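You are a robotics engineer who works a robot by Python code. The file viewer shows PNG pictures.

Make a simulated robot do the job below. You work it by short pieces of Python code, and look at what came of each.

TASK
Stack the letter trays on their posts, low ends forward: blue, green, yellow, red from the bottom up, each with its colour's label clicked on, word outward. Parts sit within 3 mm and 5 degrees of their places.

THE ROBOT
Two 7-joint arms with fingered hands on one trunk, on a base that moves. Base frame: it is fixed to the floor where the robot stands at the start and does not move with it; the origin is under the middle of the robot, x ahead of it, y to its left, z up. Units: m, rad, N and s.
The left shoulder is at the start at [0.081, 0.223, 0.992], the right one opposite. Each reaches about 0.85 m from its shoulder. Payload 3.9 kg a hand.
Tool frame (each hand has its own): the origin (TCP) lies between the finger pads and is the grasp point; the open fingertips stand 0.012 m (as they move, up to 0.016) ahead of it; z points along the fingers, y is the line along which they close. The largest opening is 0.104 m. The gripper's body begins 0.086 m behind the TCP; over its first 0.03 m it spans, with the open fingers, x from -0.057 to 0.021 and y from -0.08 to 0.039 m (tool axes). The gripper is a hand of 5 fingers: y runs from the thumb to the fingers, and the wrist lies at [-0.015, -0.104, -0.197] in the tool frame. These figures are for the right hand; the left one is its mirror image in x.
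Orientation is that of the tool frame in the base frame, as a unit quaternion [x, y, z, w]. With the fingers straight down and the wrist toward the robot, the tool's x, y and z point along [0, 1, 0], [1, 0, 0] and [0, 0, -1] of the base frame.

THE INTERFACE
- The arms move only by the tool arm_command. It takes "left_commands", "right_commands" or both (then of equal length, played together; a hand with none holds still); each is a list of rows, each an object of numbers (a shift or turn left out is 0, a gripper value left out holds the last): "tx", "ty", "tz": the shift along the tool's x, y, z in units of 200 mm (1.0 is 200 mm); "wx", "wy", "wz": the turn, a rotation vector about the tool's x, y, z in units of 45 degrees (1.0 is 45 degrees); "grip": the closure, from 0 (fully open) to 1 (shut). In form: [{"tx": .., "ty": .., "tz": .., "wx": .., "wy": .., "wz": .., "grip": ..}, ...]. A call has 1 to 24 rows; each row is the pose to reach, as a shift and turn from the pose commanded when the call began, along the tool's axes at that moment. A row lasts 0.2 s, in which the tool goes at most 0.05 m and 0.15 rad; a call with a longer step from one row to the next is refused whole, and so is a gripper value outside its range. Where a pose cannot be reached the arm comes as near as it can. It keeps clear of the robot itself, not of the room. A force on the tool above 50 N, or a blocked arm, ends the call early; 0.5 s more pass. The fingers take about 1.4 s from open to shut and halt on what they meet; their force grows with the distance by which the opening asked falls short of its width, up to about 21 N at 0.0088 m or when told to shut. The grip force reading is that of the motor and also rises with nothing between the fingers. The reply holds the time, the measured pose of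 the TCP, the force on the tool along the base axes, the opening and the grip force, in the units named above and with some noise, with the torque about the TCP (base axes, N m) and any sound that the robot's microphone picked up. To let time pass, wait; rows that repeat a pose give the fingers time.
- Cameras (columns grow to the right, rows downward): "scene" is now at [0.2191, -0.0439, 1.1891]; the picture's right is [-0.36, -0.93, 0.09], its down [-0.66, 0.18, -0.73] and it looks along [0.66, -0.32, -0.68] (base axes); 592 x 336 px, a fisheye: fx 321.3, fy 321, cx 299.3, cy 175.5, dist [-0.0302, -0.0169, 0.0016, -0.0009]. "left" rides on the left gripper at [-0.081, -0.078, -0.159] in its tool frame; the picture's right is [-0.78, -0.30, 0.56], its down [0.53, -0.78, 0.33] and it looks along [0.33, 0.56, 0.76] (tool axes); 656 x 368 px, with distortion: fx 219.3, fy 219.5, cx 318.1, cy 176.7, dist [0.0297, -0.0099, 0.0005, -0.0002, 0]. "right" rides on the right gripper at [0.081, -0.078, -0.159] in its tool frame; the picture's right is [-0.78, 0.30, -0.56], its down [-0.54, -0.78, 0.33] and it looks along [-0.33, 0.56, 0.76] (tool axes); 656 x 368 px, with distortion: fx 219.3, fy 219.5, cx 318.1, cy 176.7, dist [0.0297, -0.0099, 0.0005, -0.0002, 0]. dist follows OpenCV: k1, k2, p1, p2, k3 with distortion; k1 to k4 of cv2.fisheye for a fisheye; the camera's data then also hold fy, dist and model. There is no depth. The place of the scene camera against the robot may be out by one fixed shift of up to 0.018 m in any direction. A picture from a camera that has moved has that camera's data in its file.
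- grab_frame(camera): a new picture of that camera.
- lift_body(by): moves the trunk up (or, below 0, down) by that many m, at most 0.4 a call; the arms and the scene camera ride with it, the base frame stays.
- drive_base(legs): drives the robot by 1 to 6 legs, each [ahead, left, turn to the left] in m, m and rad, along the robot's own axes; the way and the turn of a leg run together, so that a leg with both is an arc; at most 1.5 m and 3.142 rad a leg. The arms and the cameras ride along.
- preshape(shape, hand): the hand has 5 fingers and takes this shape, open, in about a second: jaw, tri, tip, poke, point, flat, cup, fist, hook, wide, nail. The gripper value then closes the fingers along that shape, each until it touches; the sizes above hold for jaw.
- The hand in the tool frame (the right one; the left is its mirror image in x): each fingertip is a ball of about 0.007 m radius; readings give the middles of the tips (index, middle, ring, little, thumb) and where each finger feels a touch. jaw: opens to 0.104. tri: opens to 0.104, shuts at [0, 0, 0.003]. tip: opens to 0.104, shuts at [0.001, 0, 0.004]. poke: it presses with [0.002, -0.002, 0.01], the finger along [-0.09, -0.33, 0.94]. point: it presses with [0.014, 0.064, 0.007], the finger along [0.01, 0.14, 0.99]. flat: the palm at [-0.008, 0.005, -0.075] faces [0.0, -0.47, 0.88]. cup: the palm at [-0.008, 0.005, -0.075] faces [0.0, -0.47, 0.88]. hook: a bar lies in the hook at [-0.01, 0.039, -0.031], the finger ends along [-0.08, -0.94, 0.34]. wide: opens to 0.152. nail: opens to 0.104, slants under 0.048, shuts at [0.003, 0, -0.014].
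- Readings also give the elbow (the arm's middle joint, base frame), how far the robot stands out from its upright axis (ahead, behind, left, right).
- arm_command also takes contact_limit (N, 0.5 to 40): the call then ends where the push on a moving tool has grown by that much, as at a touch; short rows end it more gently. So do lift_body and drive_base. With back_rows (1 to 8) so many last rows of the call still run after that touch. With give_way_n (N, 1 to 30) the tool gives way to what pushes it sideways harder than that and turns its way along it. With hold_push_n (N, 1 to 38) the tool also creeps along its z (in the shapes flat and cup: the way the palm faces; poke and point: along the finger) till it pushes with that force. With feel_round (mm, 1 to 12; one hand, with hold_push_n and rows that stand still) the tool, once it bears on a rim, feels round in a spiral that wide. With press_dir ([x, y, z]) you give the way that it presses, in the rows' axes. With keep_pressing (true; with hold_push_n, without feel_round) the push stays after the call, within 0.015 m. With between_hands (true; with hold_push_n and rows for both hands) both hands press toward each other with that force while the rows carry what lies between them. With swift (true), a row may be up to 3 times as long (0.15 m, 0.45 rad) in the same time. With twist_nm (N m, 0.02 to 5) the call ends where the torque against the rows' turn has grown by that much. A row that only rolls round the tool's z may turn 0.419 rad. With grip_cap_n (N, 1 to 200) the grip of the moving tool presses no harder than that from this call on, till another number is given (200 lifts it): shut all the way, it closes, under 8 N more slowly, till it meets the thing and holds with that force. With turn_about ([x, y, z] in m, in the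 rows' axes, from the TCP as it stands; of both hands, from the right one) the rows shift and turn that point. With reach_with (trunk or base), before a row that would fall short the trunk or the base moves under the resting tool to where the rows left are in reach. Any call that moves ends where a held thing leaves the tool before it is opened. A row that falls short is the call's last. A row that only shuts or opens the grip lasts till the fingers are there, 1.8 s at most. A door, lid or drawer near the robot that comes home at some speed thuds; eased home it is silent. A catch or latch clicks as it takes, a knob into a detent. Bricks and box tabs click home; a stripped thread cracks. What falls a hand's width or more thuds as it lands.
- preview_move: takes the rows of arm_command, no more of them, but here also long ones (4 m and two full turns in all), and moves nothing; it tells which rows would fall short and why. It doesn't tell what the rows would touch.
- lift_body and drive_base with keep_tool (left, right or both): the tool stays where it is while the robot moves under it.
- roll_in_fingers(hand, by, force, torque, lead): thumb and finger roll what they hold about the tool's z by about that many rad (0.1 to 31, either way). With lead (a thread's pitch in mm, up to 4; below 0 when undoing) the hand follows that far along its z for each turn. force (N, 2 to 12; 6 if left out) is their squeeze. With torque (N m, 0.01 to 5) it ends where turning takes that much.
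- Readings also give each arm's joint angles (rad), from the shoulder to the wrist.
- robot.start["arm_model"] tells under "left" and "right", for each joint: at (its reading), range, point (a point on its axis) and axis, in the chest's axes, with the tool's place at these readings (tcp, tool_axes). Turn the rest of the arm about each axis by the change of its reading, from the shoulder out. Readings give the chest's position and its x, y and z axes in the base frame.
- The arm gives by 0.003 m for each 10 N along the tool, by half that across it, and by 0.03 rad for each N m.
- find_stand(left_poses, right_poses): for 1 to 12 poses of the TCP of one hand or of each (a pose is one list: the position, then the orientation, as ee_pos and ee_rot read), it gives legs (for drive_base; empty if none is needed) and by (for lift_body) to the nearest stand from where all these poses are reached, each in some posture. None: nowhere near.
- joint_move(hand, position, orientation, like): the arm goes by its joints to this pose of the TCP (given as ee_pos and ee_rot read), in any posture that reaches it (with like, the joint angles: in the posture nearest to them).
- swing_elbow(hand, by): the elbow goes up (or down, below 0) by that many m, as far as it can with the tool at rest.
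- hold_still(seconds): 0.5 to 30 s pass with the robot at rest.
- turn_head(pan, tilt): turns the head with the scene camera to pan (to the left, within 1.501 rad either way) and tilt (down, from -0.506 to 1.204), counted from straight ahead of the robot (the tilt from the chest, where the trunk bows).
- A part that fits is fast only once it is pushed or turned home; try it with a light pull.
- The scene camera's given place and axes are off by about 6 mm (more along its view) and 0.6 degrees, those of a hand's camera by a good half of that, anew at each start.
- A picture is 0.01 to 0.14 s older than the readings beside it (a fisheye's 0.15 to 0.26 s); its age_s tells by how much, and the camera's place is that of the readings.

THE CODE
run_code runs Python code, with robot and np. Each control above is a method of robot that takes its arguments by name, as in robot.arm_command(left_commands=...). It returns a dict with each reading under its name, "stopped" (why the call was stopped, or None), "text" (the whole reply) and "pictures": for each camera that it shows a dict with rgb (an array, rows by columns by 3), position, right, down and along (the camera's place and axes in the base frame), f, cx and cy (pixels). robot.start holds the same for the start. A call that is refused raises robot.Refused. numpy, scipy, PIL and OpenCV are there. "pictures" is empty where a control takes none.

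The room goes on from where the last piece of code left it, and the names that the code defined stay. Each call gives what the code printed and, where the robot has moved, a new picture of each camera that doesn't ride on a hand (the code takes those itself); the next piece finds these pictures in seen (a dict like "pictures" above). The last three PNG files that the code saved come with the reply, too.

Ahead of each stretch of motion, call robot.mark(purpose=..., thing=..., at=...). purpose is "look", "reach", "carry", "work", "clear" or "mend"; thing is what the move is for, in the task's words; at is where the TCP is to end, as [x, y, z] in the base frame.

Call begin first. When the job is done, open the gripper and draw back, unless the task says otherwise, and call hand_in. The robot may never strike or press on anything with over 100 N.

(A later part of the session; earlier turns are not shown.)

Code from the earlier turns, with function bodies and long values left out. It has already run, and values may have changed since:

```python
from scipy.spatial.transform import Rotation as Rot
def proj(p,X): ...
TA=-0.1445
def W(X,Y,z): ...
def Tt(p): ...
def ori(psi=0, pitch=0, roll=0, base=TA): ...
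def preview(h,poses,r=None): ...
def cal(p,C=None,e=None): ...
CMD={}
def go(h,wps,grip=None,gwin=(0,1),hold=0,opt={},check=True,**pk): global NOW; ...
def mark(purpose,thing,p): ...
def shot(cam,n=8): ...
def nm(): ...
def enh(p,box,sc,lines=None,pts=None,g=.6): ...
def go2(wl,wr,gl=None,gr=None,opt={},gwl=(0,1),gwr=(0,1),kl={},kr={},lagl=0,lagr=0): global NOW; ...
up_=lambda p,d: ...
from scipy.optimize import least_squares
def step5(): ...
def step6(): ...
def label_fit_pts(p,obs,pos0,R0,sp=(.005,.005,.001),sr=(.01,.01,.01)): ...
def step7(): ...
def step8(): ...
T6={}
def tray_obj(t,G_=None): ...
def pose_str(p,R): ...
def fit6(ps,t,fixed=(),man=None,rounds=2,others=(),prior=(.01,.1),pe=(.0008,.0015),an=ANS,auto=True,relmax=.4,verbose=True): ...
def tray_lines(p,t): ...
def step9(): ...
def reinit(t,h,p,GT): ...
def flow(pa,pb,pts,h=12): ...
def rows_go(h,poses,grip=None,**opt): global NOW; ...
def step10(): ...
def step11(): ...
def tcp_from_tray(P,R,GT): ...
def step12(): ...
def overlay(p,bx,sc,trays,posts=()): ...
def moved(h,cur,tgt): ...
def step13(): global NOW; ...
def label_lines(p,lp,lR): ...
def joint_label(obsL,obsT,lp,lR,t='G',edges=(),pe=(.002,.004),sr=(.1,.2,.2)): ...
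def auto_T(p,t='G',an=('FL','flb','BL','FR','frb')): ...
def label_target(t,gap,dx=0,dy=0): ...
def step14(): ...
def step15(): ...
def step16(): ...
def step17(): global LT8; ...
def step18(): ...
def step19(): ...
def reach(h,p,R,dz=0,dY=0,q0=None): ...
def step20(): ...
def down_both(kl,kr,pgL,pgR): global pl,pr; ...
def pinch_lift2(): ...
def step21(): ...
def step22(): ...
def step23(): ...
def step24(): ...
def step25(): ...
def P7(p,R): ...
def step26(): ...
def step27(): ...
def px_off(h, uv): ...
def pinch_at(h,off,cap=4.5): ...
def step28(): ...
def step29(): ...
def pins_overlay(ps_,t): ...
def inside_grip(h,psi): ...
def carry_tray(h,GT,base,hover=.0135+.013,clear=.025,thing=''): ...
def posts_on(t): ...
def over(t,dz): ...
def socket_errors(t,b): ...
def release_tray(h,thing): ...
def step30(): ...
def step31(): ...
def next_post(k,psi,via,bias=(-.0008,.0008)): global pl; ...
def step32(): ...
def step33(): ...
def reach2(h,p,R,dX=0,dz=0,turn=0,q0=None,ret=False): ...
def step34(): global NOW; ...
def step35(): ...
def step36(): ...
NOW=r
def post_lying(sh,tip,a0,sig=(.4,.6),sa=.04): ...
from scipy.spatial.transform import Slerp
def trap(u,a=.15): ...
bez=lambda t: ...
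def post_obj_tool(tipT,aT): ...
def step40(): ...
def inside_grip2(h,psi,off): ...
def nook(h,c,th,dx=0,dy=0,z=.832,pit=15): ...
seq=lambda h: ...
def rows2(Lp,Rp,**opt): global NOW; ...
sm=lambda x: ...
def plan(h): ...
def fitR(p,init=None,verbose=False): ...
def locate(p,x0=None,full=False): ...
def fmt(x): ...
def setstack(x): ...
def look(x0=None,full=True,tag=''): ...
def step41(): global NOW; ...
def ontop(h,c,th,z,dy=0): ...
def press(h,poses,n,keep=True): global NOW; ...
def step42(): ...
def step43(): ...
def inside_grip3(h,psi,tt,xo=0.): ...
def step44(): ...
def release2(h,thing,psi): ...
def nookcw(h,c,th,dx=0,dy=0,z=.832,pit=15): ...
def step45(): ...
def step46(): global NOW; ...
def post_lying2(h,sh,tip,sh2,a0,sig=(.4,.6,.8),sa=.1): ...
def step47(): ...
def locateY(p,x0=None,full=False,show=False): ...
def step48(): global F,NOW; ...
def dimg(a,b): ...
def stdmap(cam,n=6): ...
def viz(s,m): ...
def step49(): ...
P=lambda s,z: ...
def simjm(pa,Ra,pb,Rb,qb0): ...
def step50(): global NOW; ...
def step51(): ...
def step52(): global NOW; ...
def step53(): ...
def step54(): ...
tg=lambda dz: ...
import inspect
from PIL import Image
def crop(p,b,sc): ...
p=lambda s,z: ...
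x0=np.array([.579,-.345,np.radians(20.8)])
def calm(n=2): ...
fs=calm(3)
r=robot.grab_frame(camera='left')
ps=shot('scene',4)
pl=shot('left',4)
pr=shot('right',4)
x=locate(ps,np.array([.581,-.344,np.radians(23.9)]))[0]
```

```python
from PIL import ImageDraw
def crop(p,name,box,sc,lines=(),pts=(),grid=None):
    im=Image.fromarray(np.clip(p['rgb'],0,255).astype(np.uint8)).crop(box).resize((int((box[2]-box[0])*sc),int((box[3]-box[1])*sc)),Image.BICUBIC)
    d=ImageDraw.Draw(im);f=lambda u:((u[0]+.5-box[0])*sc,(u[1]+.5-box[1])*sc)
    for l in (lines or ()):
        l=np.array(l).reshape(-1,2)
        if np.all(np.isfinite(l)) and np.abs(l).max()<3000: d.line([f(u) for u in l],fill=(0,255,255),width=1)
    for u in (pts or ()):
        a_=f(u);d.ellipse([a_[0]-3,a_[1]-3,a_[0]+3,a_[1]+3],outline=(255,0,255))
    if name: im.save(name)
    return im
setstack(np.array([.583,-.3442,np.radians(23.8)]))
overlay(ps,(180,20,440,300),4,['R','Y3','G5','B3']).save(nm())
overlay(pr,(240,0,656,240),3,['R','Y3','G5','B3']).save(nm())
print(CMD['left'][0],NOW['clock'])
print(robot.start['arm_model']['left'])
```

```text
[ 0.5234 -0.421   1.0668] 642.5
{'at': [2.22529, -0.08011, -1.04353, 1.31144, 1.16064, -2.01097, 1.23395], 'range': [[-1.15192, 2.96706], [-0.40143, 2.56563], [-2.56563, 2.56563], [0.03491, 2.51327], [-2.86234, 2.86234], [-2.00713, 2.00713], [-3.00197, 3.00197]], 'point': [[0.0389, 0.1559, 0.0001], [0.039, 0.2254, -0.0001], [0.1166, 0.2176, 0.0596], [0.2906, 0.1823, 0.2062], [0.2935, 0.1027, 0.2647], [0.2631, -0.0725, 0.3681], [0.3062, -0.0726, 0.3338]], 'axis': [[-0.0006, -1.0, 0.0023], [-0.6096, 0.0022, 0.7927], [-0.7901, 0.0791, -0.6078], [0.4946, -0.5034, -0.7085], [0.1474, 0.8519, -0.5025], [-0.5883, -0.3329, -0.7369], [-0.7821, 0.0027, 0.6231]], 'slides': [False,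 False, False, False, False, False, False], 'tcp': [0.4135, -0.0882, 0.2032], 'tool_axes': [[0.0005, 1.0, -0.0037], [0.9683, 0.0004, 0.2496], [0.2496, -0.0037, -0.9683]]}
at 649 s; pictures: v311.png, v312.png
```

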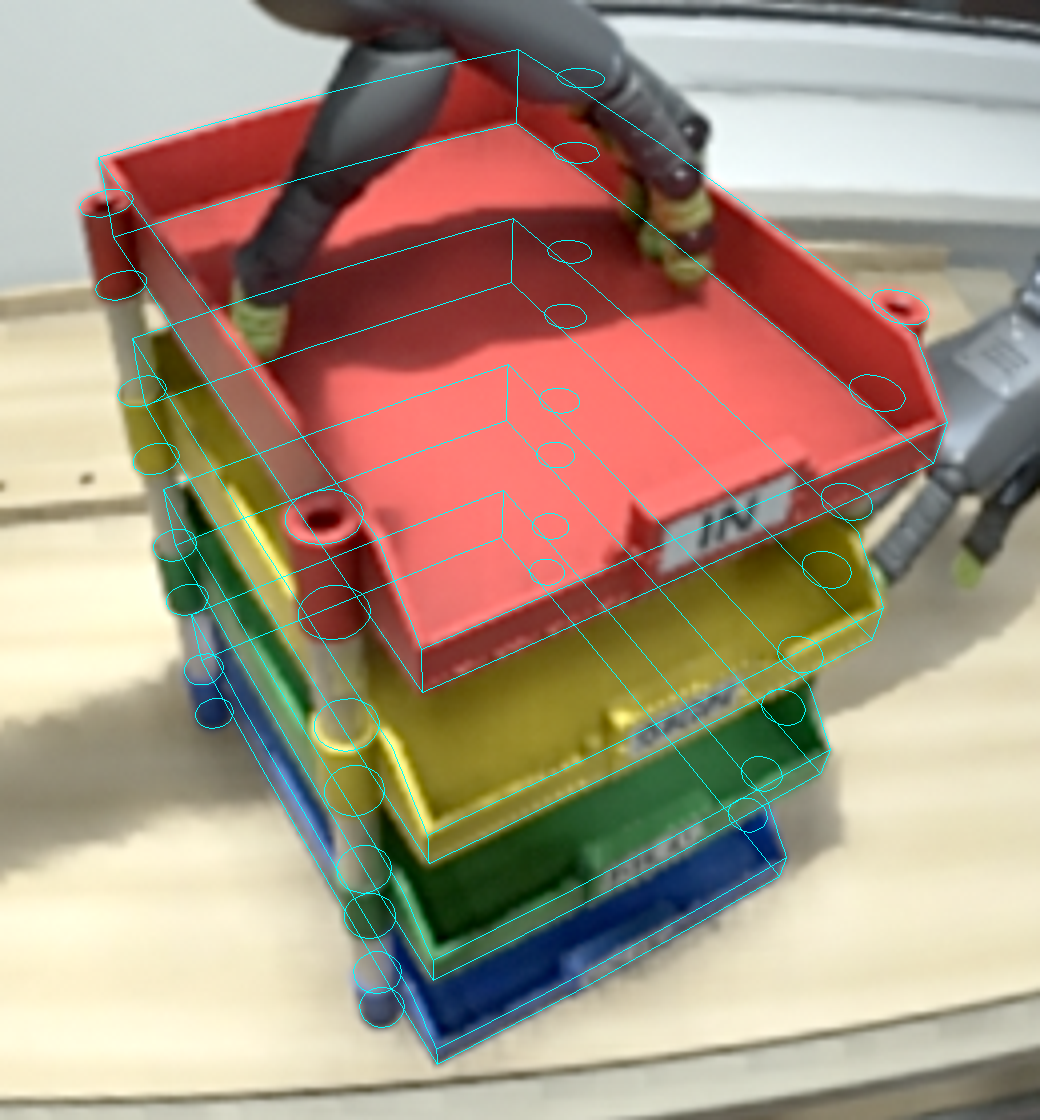

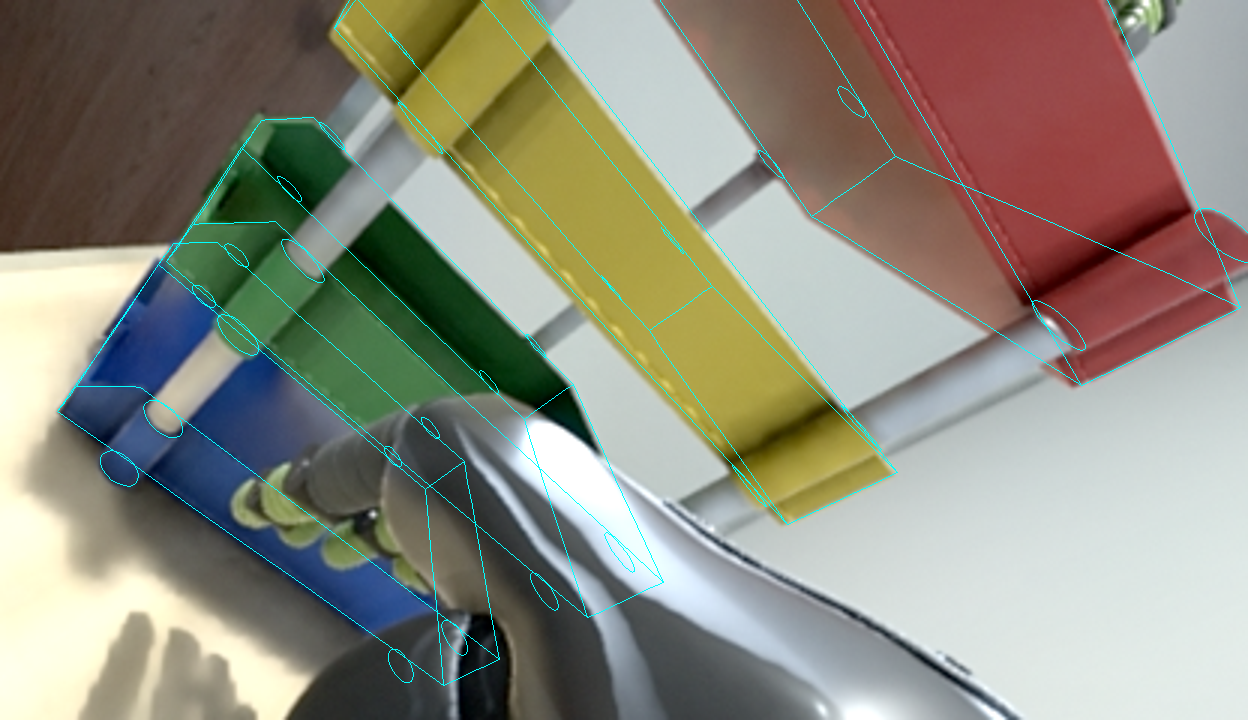

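```python
def foot(h,c,th,gap=0,dz=0,dx=0):
    t=np.radians(th);R2=np.array([[np.cos(t),-np.sin(t)],[np.sin(t),np.cos(t)]])
    if h=='left': o=np.array([.018+dx,.0848+.094+gap]);z=.8175;R=ori(-90+th,0)
    else: o=np.array([-.055+dx,-(.0848+.071+gap)]);z=.8300;R=ori(90+th,2)
    xy=np.array(c)+R2@o;return W(xy[0],xy[1],z+dz),R
c0=np.array([.583,-.3442]);th0=23.8;c1=np.array([.5795,-.3567])
pc,Rc=CMD['left']
wl=[(up_(pc,.055),Rc),foot('left',c0,th0,-.04,.305),foot('left',c0,th0,.03,.25),foot('left',c0,th0,.025,.04),foot('left',c0,th0,.008)]
wr=[foot('right',c0,th0,.02,.01),foot('right',c0,th0,.008)]
for h,w in(('left',wl),('right',wr)):
    seq=w+[foot(h,c0+(c1-c0)*u,th0*(1-u)) for u in(0,.33,.66,1.05)]
    print(h,[(Tt(p)*1000).round(0).tolist() for p,_ in seq])
    print(preview(h,seq)['text'])
print([k for k in r.keys()])
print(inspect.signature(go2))
```

```text
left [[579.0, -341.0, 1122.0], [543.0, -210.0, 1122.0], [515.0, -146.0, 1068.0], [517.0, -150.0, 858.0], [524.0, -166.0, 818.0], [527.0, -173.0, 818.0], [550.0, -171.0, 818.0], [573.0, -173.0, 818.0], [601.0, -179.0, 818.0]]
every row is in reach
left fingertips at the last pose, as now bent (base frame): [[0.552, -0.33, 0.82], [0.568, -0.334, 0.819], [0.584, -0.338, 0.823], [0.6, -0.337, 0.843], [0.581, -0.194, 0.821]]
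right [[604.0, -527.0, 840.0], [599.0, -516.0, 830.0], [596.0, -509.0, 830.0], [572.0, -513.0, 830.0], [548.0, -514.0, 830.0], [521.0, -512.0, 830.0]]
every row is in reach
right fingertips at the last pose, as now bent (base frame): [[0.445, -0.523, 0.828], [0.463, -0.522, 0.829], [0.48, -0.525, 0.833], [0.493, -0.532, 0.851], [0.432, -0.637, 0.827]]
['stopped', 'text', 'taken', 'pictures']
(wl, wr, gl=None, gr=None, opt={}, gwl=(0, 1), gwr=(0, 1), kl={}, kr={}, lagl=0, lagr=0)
at 652 s; pictures: scene
```

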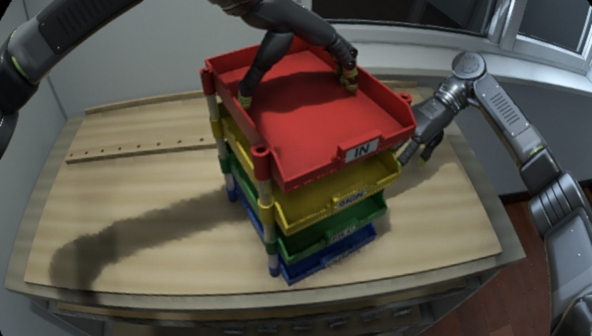

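```python
q=cal(ps)
def back(q,uv,z):
    s=least_squares(lambda xy:np.array(proj(q,W(xy[0],xy[1],z))).reshape(2)-uv,[.6,-.2]);return (s.x*1000).round(0)
for uv in[(67,163),(140,156),(212,148),(212,140),(70,155)]: print(uv,back(q,np.array(uv,float),.8142),back(q,np.array(uv,float),.822))
L=[]
for th,c in((th0,c0),(12,(c0+c1)/2),(0,c1)):
    t=np.radians(th);R2=np.array([[np.cos(t),-np.sin(t)],[np.sin(t),np.cos(t)]])
    P=[c+R2@np.array(v) for v in[(.1178,.0848),(.1178,-.0848),(-.1178,-.0848),(-.1178,.0848),(.1178,.0848)]]
    L.append(np.array(proj(q,np.array([W(*a_,.8142) for a,b in zip(P,P[1:]) for a_ in np.linspace(a,b,6)]))))
    p_,R_=foot('left',c,th);L.append(np.array(proj(q,np.array([p_+R_@v for v in[(-.013,.094,-.006),(.054,.094,-.006),(.008,-.092,-.006),(-.013,.094,-.006)]]))))
enh(ps,(40,90,440,320),3,lines=L).save(nm())
```

```text
(67, 163) [767. 228.] [759. 220.]
(140, 156) [761.  -1.] [753.  -6.]
(212, 148) [ 765. -175.] [ 756. -177.]
(212, 140) [ 791. -173.] [ 782. -175.]
(70, 155) [796. 231.] [787. 222.]
at 652 s; pictures: v313.png
```

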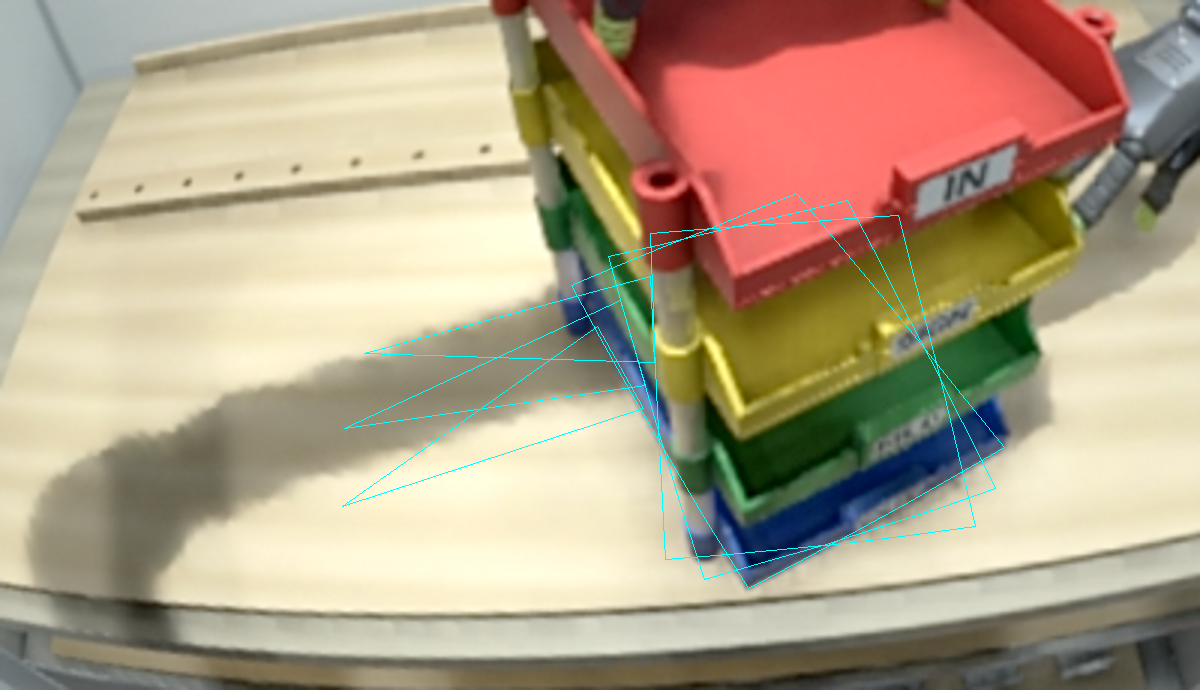

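```python
pc,Rc=CMD['left']
wl=[(up_(pc,.06),Rc),foot('left',c0,th0,-.01,.31),foot('left',c0,th0,.032,.25),foot('left',c0,th0,.026,.04),foot('left',c0,th0,.008)]
wr=[foot('right',c0,th0,.02,.01),foot('right',c0,th0,.008)]
mark('reach','blue tray',wl[-1][0])
r=go2(wl,wr,gl=0,gr=None,gwl=(.55,.9))
print(NOW['left_fingertips'],NOW['right_fingertips'],NOW.get('left_touch'),NOW.get('right_touch'))
fs=calm(3);print(fmt(locate(fs[-1],np.r_[c0,np.radians(th0)])[0]))
pl=shot('left',1);pr=shot('right',1)
overlay(pl,(100,0,656,368),2,['R','Y3','G5','B3']).save(nm())
overlay(pr,(100,0,656,368),2,['R','Y3','G5','B3']).save(nm())
```

```text
left t 655.8 T [ 525.1 -165.8  814.5] rot [  0.1  -0.3 -66.2] F [-0.5 -0.1  0.6] M [-0.01  0.03 -0.02] w 0.1517 gf 0.1 elb [0.34 0.2  1.05] stop None
   > left joints allow a turn about the tool's z of: [3.142, -2.618]
   > right joints allow a turn about the tool's z of: [4.014, -1.745]
right t 655.8 T [ 597.7 -515.4  827.8] rot [  1.9  -1.3 114. ] F [0.9 0.7 0.1] M [-0.01 -0.03 -0.01] w 0.0977 gf 0.1 elb [ 0.38 -0.73  0.99] stop None
   > left joints allow a turn about the tool's z of: [3.142, -2.618]
   > right joints allow a turn about the tool's z of: [4.014, -1.745]
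[[-0.0072, 0.0813, -0.0141], [0.0107, 0.0838, -0.0127], [0.0289, 0.0834, -0.0165], [0.0465, 0.0782, -0.0378], [0.0004, -0.0841, -0.0149]] [[0.0056, 0.0556, 0.004], [-0.0115, 0.0588, 0.0044], [-0.0282, 0.0585, 0.0008], [-0.0423, 0.0551, -0.0177], [-0.0006, -0.0591, 0.002]] None None
diff [1.27 1.11]
(581.4 -343.9) yaw 23.9
at 657 s; pictures: scene, v314.png, v315.png
```

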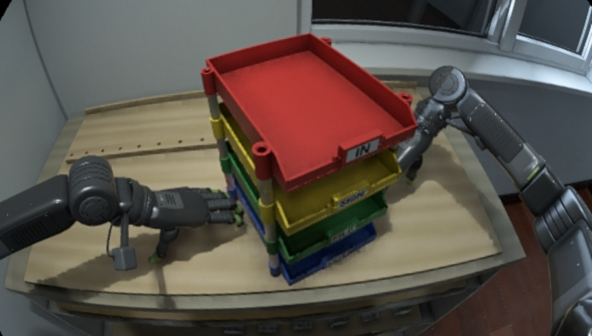

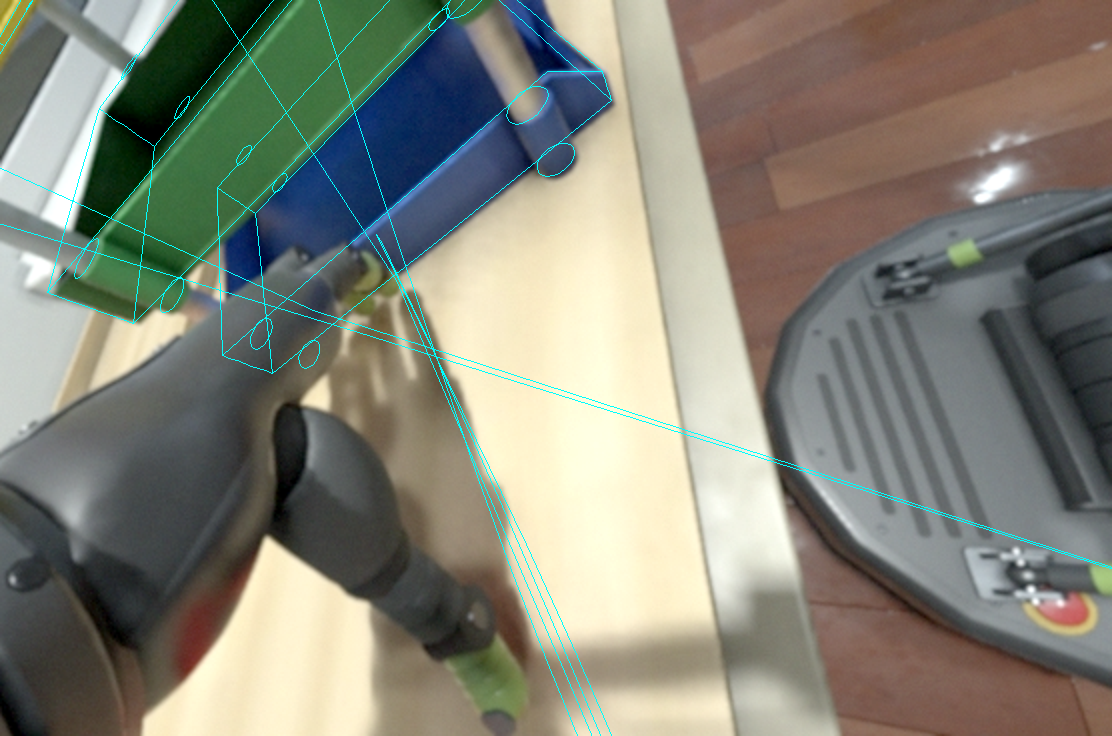

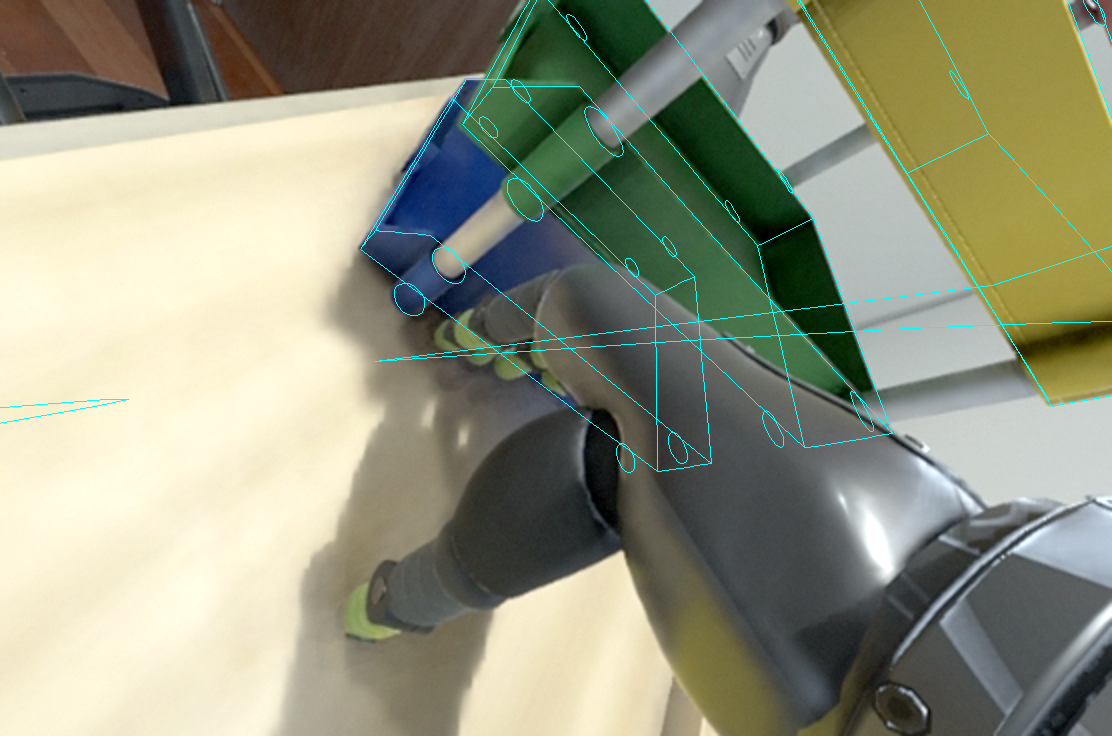

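```python
GAP={'left':-.005,'right':-.003}
def turn_rows(ca,tha,cb,thb,n,pre=0,g0=.008):
    out={}
    for h in('left','right'):
        P=[foot(h,ca,tha,g0+(GAP[h]-g0)*float(trap(np.array((i+1)/pre),.3)),.002) for i in range(pre)]
        for i in range(n):
            u=float(trap(np.array((i+1)/n),.2));P.append(foot(h,ca+(cb-ca)*u,tha+(thb-tha)*u,GAP[h],.002))
        out[h]=P
    return out['left'],out['right']
cm=c0+(c1-c0)*.85;thm=4.5
Lp,Rp=turn_rows(c0,th0,cm,thm,16,5)
mark('work','blue tray',Lp[-1][0])
r=rows2(Lp,Rp)
print(NOW['left_fingertips'],NOW['right_fingertips'],NOW.get('left_touch'),NOW.get('right_touch'))
fs=calm(3);x=locate(fs[-1],np.r_[cm,np.radians(thm)])[0];print(fmt(x),cm)
setstack(x)
pl=shot('left',1);pr=shot('right',1)
overlay(pl,(100,0,656,368),2,['G5','B3']).save(nm())
overlay(pr,(100,0,656,368),2,['G5','B3']).save(nm())
```

```text
left t 661.1 T [ 583.3 -181.4  818. ] rot [ -0.1  -0.1 -85.5] F [ 0.6  0.1 -0.5] M [-0.    0.02  0.  ] w 0.1521 gf 0.1 elb [0.39 0.15 1.04] stop None
   > left joints allow a turn about the tool's z of: [2.618, -3.142]
   > right joints allow a turn about the tool's z of: [3.316, -2.443]
right t 661.1 T [ 535.2 -511.7  831.4] rot [ 1.7 -1.6 94.7] F [-0.1 -0.  -0.5] M [-0.04  0.   -0.01] w 0.0976 gf 0.0 elb [ 0.3  -0.78  1.  ] stop None
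   > left joints allow a turn about the tool's z of: [2.618, -3.142]
   > right joints allow a turn about the tool's z of: [3.316, -2.443]
[[-0.0052, 0.0813, -0.0147], [0.0106, 0.0826, -0.0141], [0.0289, 0.0834, -0.0165], [0.0465, 0.0782, -0.0378], [0.0004, -0.0841, -0.0149]] [[0.0061, 0.0552, 0.0045], [-0.0115, 0.0588, 0.0044], [-0.0282, 0.0585, 0.0008], [-0.0434, 0.0559, -0.0196], [-0.0006, -0.0591, 0.002]] None None
diff [5.45 4.86]
(575.1 -355.3) yaw -7.5 [ 0.58   -0.3548]
at 662 s; pictures: scene, v316.png, v317.png
```

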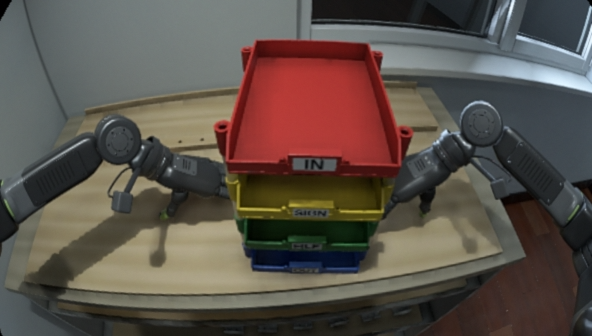

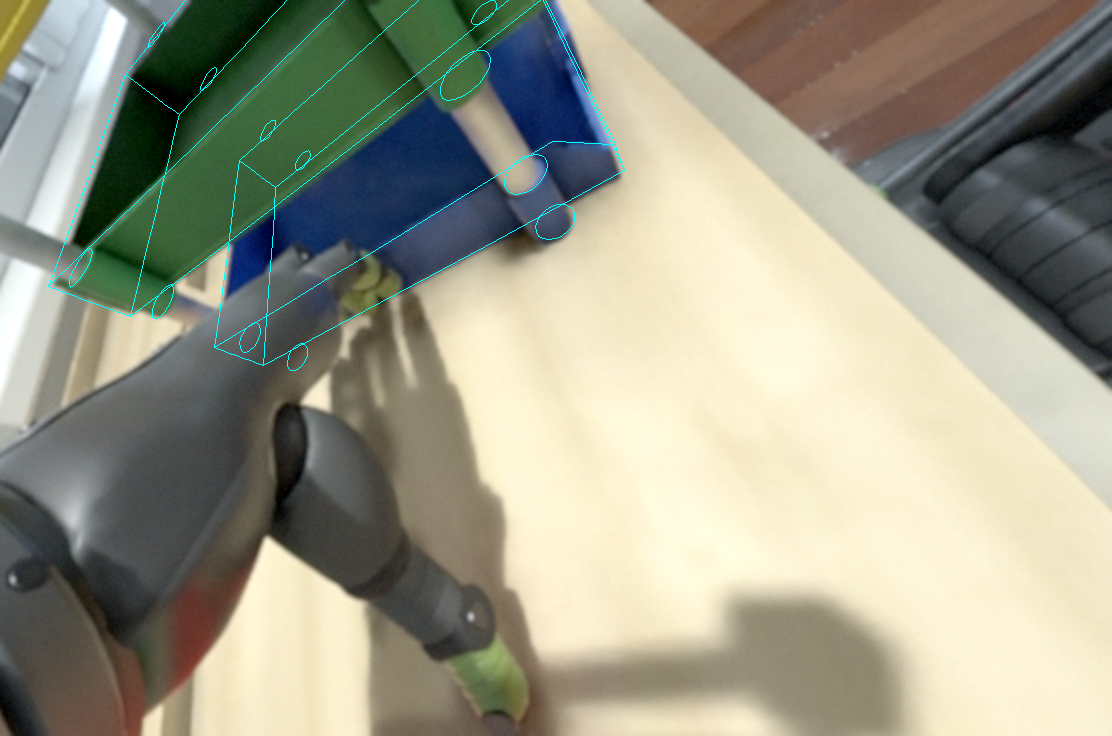

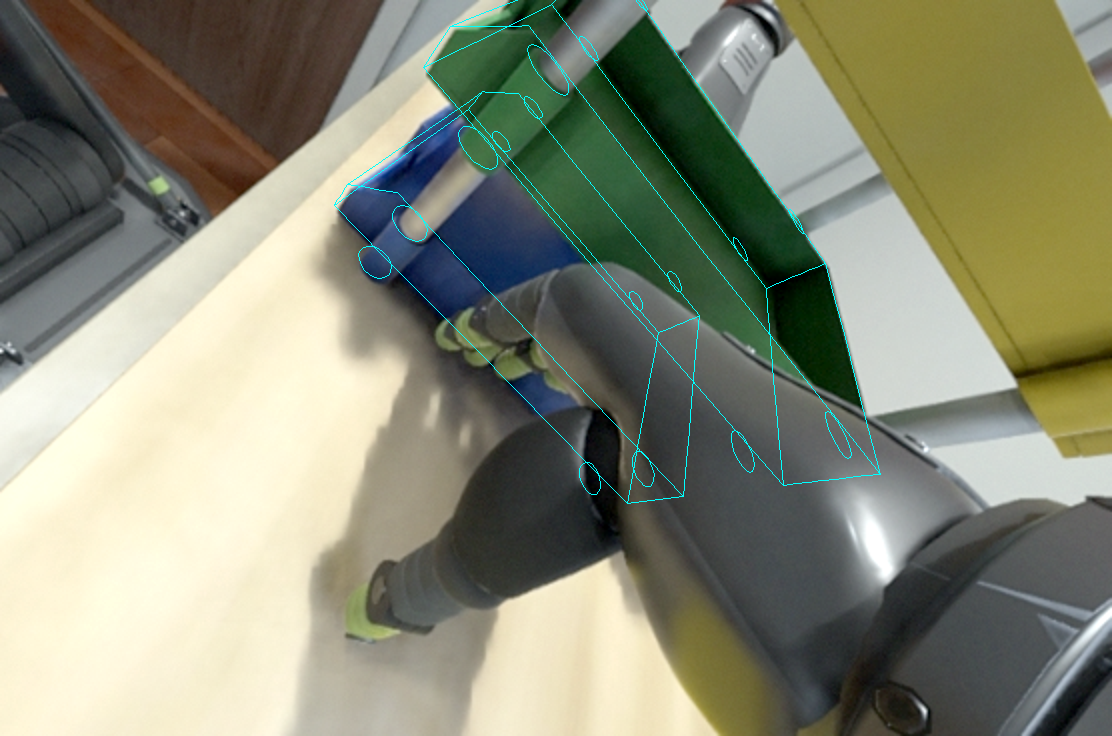

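```python
fs=calm(3)
for f in fs: 
    x=locate(f,x[:3],True)[0];print(fmt(x))
setstack(x[:3])
pl=shot('left',1);pr=shot('right',1)
overlay(fs[-1],(180,20,440,300),3,['R','B3']).save(nm())
overlay(pl,(100,0,656,368),2,['G5','B3']).save(nm())
overlay(pr,(100,0,656,368),2,['G5','B3']).save(nm())
```

```text
diff [5.9  4.72]
(571.6 -355.5) yaw -10.5 dz 3.1 tilt -0.1 0.3
(571.6 -355.7) yaw -8.9 dz 0.6 tilt -0.0 -0.1
(574.2 -356.1) yaw -8.9 dz 0.7 tilt 0.3 0.2
at 666 s; pictures: v318.png, v319.png, v320.png
```

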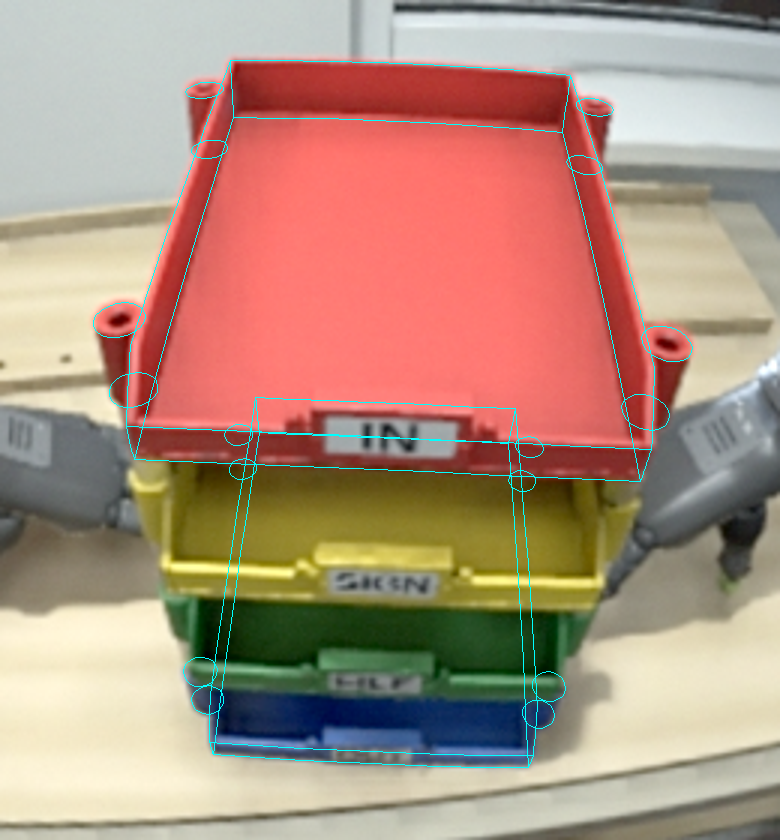

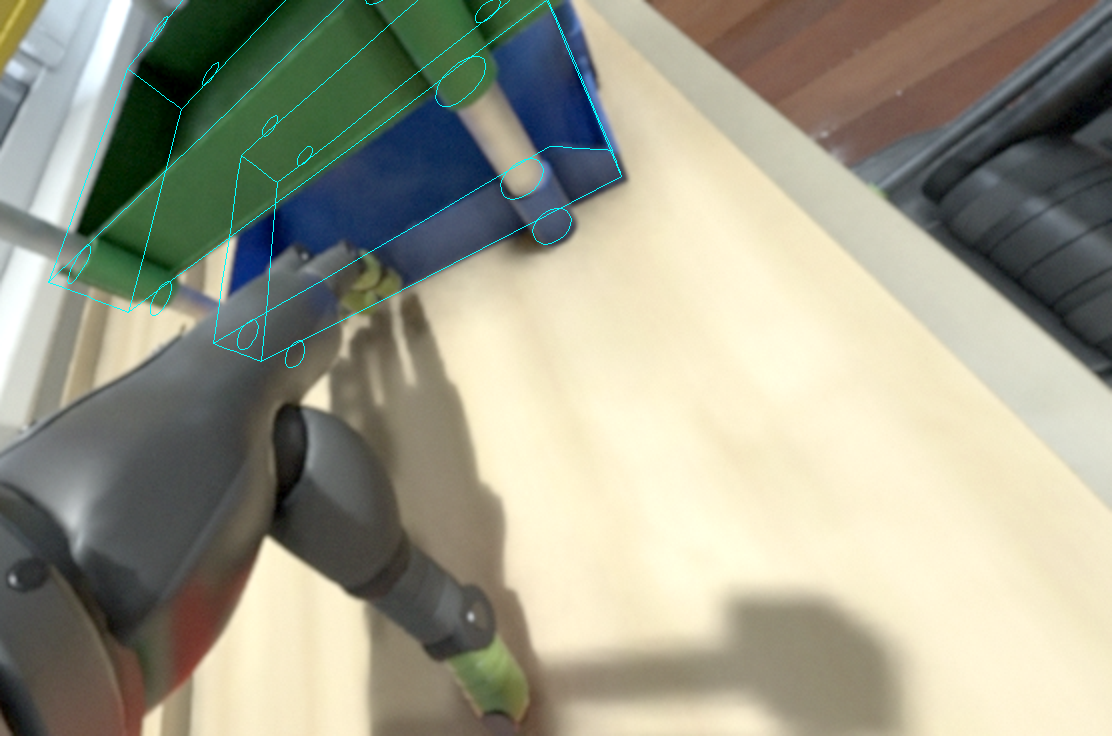

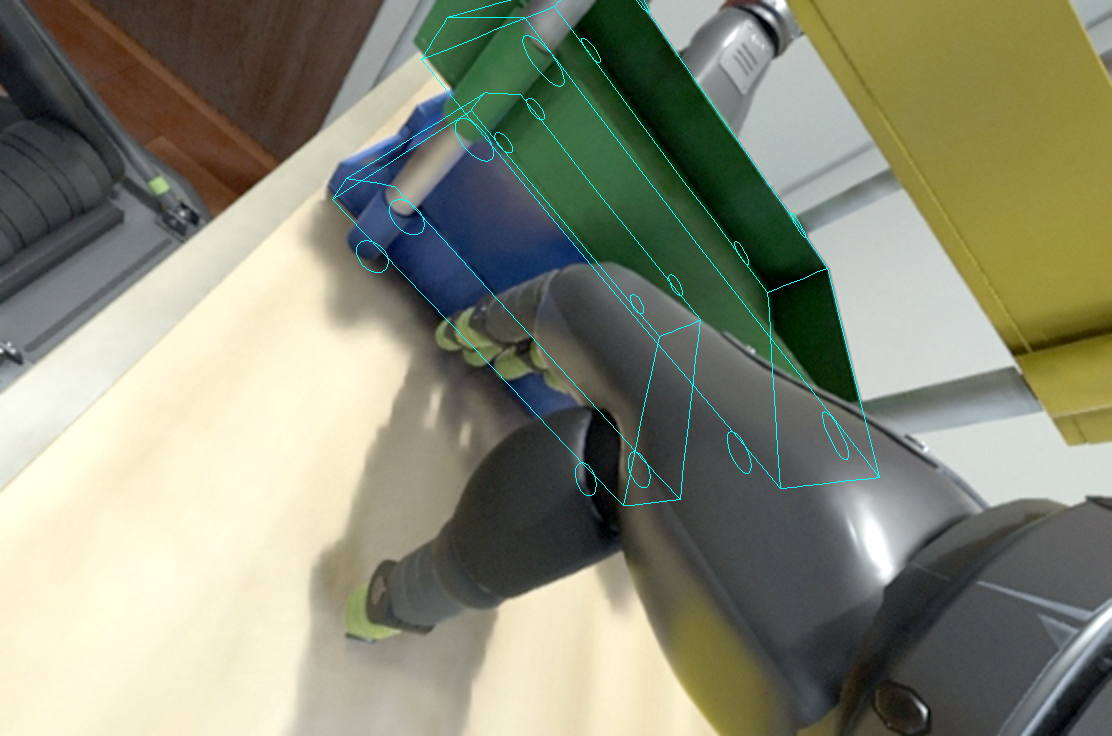

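```python
BIAS=np.array([.0016,-.0003,0])
def watch(n=3,x_=None):
    global x
    fs=[shot('scene',1) for _ in range(n)]
    ds=[np.abs(fs[i]['rgb'].astype(float)-fs[i+1]['rgb'].astype(float)).mean(2)[40:290,200:420].mean() for i in range(n-1)]
    xs=[locate(f,(x if x_ is None else x_)[:3])[0] for f in fs[-2:]];x=np.mean(xs,0)
    print('diff',np.round(ds,2),[fmt(a_+BIAS) for a_ in xs]);WF.append(fs[-1]);return ds[-1],x+BIAS
WF=[]
DX={'left':-.030,'right':.066};SQ={'left':-.007,'right':-.006}
def blend(a,b,n,f=lambda u:float(trap(np.array(u),.25))):
    S=Slerp([0,1],Rot.from_matrix([a[1],b[1]]));return [(a[0]+(b[0]-a[0])*f((i+1)/n),S(f((i+1)/n)).as_matrix()) for i in range(n)]
def clamp(h,c,th,gap=None,dz=.002): return foot(h,c,th,SQ[h] if gap is None else gap,dz,DX[h])
def ontop1(c,th,z): return W(c[0],c[1],z),ori(-90+th,0)
def top_press(c,th):
    wl=[clamp('left',c,th,.026,.03),clamp('left',c,th,.03,.25),clamp('left',c,th,-.01,.312),ontop1(c,th,1.122),ontop1(c,th,1.074)]
    mark('mend','red tray',wl[-1][0])
    go2(wl,[clamp('right',c,th,.004)],gl=.55,gr=None,gwl=(.1,.6))
    press('left',[CMD['left']]*7,15)
d,xs=watch(2);ca,tha=xs[:2],np.degrees(xs[2])
P={}
for h in('left','right'):
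    P[h]=blend(CMD[h],clamp(h,ca,tha,.003),4)+blend(clamp(h,ca,tha,.003),clamp(h,ca,tha),3)
    for i in range(9):
        u=float(trap(np.array((i+1)/9),.25));P[h].append(clamp(h,ca+(c1-ca)*u,tha*(1-u)))
mark('mend','blue tray',P['left'][-1][0])
r=rows2(P['left'],P['right']);print(NOW['left_fingertips'],NOW['right_fingertips'],NOW.get('left_touch'),NOW.get('right_touch'))
d,xs=watch(3,np.r_[c1,0])
if d>2:
    r=rows2([clamp('left',c1,0,dz=.0005)]*4,[clamp('right',c1,0,dz=.0005)]*4)
    d,xs=watch(3)
    if d>2:
        top_press(xs[:2],np.degrees(xs[2]));d,xs=watch(3)
pl=shot('left',1);pr=shot('right',1);setstack(xs)
overlay(pl,(100,0,656,368),2,['G5','B3']).save(nm())
overlay(pr,(100,0,656,368),2,['G5','B3']).save(nm())
```

```text
diff [0.84] ['(574.2 -355.4) yaw -10.5', '(574.2 -355.4) yaw -10.6']
left t 671.7 T [ 569.5 -183.6  819.7] rot [ -0.4  -0.8 -90.2] F [0.3 8.2 2.2] M [-0.3   0.02  0.04] w 0.1521 gf 0.0 elb [0.39 0.16 1.04] stop None
   > left_touch: [-, [0.0146, 0.0892, -0.0165], [0.0309, 0.089, -0.018], -, -]
   > right_touch: [-, [-0.0107, 0.0693, -0.0111], -, -, -]
   > left joints allow a turn about the tool's z of: [2.618, -3.142]
   > right joints allow a turn about the tool's z of: [3.491, -2.269]
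right t 671.7 T [ 591.3 -507.7  832.7] rot [ 1.7 -2.  89.3] F [ 1.2 -7.9  1.4] M [ 0.17  0.09 -0.1 ] w 0.0971 gf 0.0 elb [ 0.34 -0.76  0.98] stop None
   > left_touch: [-, [0.0146, 0.0892, -0.0165], [0.0309, 0.089, -0.018], -, -]
   > right_touch: [-, [-0.0107, 0.0693, -0.0111], -, -, -]
   > left joints allow a turn about the tool's z of: [2.618, -3.142]
   > right joints allow a turn about the tool's z of: [3.491, -2.269]
[[-0.0052, 0.0813, -0.0147], [0.0113, 0.0831, -0.0131], [0.0282, 0.0809, -0.0158], [0.0465, 0.0782, -0.0378], [0.0004, -0.0841, -0.0149]] [[0.0052, 0.0575, 0.0033], [-0.0095, 0.055, 0.0031], [-0.0282, 0.0585, 0.0008], [-0.0434, 0.0559, -0.0196], [-0.0006, -0.0591, 0.002]] [None, [0.0146, 0.0892, -0.0165], [0.0309, 0.089, -0.018], None, None] [None, [-0.0107, 0.0693, -0.0111], None, None, None]
diff [7.63 6.26] ['(586.6 -361.5) yaw 6.3', '(584.3 -361.5) yaw 6.6']
left t 673.7 T [ 568.  -182.5  816.6] rot [ -0.3  -0.4 -90.3] F [-1.3  7.8 -1.1] M [-0.2  -0.05  0.03] w 0.151 gf 0.1 elb [0.39 0.16 1.04] stop None
   > left_mean force: [0.67, 8.5, 3.72]
   > left_touch: [-, [0.0115, 0.0909, -0.0284], [0.0303, 0.089, -0.0194], -, -]
   > right_mean force: [-0.2, -8.48, 1.62]
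   > right_touch: [-, [-0.0102, 0.0679, -0.0131], -, -, -]
   > left joints allow a turn about the tool's z of: [2.618, -3.142]
   > right joints allow a turn about the tool's z of: [3.491, -2.269]
right t 673.7 T [ 590.4 -509.1  831.3] rot [ 1.6 -1.9 89.3] F [ 0.5 -8.7  0.2] M [ 0.18  0.02 -0.15] w 0.0973 gf 0.1 elb [ 0.34 -0.76  0.99] stop None
   > left_mean force: [0.67, 8.5, 3.72]
   > left_touch: [-, [0.0115, 0.0909, -0.0284], [0.0303, 0.089, -0.0194], -, -]
   > right_mean force: [-0.2, -8.48, 1.62]
   > right_touch: [-, [-0.0102, 0.0679, -0.0131], -, -, -]
   > left joints allow a turn about the tool's z of: [2.618, -3.142]
   > right joints allow a turn about the tool's z of: [3.491, -2.269]
diff [3.03 4.63] ['(579.1 -359.5) yaw 6.0', '(577.1 -359.1) yaw 6.2']
left t 679.2 T [ 577.  -357.3 1073.6] rot [ -0.1  -0.3 -83.9] F [-0.6  0.   0.2] M [-0.03 -0.02  0.03] w 0.0683 gf 0.0 elb [0.47 0.02 1.18] stop None
   > left joints allow a turn about the tool's z of: [1.396, -2.793]
   > right joints allow a turn about the tool's z of: [2.793, -2.094]
right t 679.2 T [ 604.5 -515.9  832. ] rot [ 2.  -1.9 96.2] F [-0.   0.3  0.6] M [ 0.03 -0.01 -0.01] w 0.0976 gf 0.1 elb [ 0.35 -0.74  0.99] stop None
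   > left joints allow a turn about the tool's z of: [1.396, -2.793]
   > right joints allow a turn about the tool's z of: [2.793, -2.094]
left t 680.9 T [ 577.4 -359.6 1067. ] rot [ -0.1  -0.7 -84.1] F [ 0.1 -0.8 15.4] M [ 0.12 -0.06  0.01] w 0.068 gf 0.0 elb [0.47 0.02 1.18] stop None
   > left_mean force: [0.32, -0.16, 10.83]
   > left_still pressing with: 15
   > left_touch: [[-0.0102, 0.0443, 0.0116], [0.01, 0.0408, 0.0117], -, -, [-0.0021, -0.0481, 0.0107]]
   > right_mean force: [-0.12, -0.14, -0.11]
   > left joints allow a turn about the tool's z of: [1.396, -2.793]
diff [1.02 0.92] ['(593.6 -354.2) yaw 10.7', '(593.6 -354.2) yaw 10.7']
at 682 s; pictures: scene, v321.png, v322.png
```

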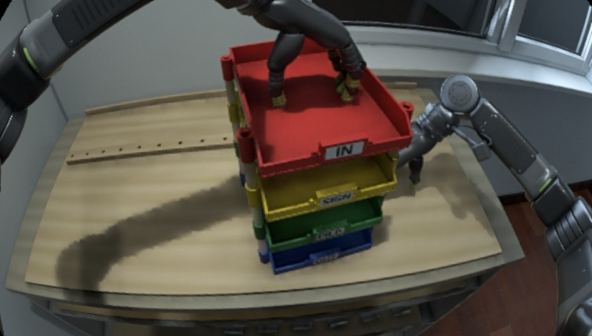

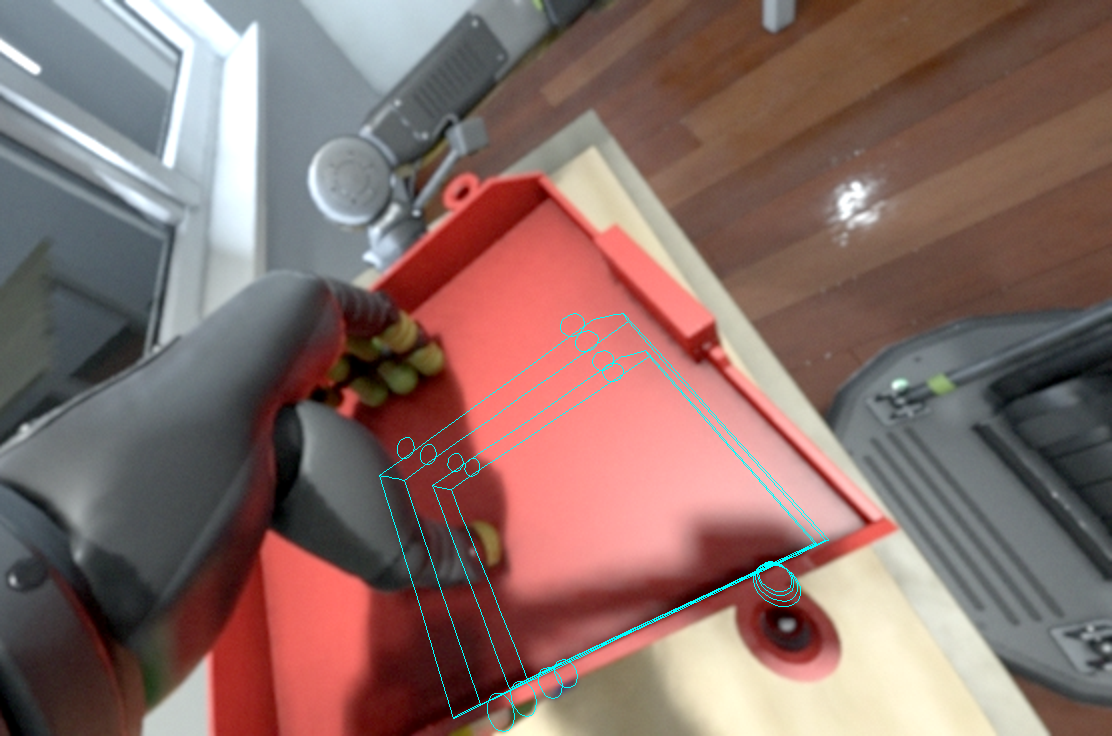

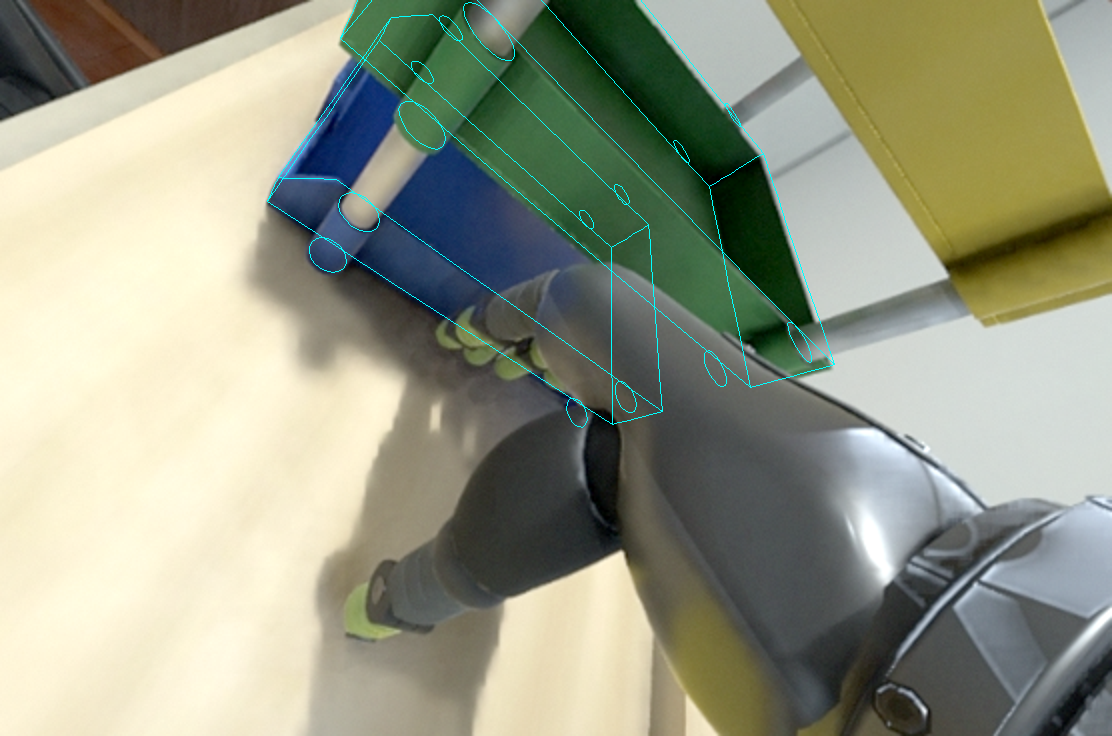

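```python
ps=shot('scene',4);pl=shot('left',4);pr=shot('right',4)
fit6([ps,pl],'R',rounds=3);fit6([ps,pr],'B3',rounds=3)
pb,Rb=T6['B3'];cb=Tt(pb)[:2];thb=np.degrees(np.arctan2(Rb[1,0],Rb[0,0])-TA)
pr_,Rr_=T6['R'];cr=Tt(pr_)[:2];thr=np.degrees(np.arctan2(Rr_[1,0],Rr_[0,0])-TA)
print(cb,thb,cr,thr)
ca=(cb+cr)/2;tha=(thb+thr)/2
assert np.linalg.norm(ca-[.5936,-.3542])<.003 and abs(tha-10.7)<1.2
tgt=foot('right',ca,tha,-.002,.002,-.004)
mark('reach','blue tray',tgt[0])
r=go('right',[foot('right',ca,tha,.005,.002,.012),tgt])
print(NOW['left_wrist_force'],NOW.get('left_still pressing with'),NOW.get('right_touch'),NOW['right_fingertips'])
d,xs=watch(2)
pr=shot('right',2);overlay(pr,(200,0,500,260),4,['G5','B3']).save(nm())
```

```text
R pos [ 593.5 -354.  1053.9] rpy [-0.51 -0.34 10.39] sd [0.8 0.7 0.8] [0.52 0.6  0.19] rms 0.54
  scene ['R:BL', 'R:BR', 'R:FR', 'R:blt'] [-0.3 -0.  -0.1 -0.  -0.5 -0.2]
  left ['R:FR', 'R:flb'] [-0.1 -0.2  0.2  0.2 -0.1  0.1]
B3 pos [ 594.4 -354.4  814. ] rpy [ 0.53 -1.65 10.2 ] sd [1.  1.4 2.4] [1.08 1.09 0.4 ] rms 0.97
  scene ['B3:BL', 'B3:FL', 'B3:flb', 'B3:frb'] [ 0.1  0.   0.2  0.1  0.1 -0. ]
  right ['B3:frb'] [ 0.  -0.2 -0.   0.1  0.   0.1]
[ 0.5944 -0.3544] 10.195357536073113 [ 0.5935 -0.354 ] 10.388583420205885
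right t 686.5 T [ 561.3 -517.2  830.1] rot [  1.6  -1.6 100. ] F [ 1.  -4.5 -0.1] M [ 0.07  0.01 -0.12] w 0.0973 gf 0.0 elb [ 0.33 -0.76  0.99] stop None
   > left_still pressing with: 15
   > right_touch: [-, [-0.0109, 0.0709, -0.0119], -, -, -]
   > right joints allow a turn about the tool's z of: [3.142, -2.094]
[0.5, -1.5, 16.9] 15 [None, [-0.0109, 0.0709, -0.0119], None, None, None] [[0.0052, 0.0575, 0.0033], [-0.0118, 0.056, 0.0048], [-0.0282, 0.0585, 0.0008], [-0.0434, 0.0559, -0.0196], [-0.0006, -0.0591, 0.002]]
diff [1.18] ['(593.1 -353.7) yaw 10.6', '(593.5 -353.9) yaw 10.5']
at 687 s; pictures: scene, v323.png
```

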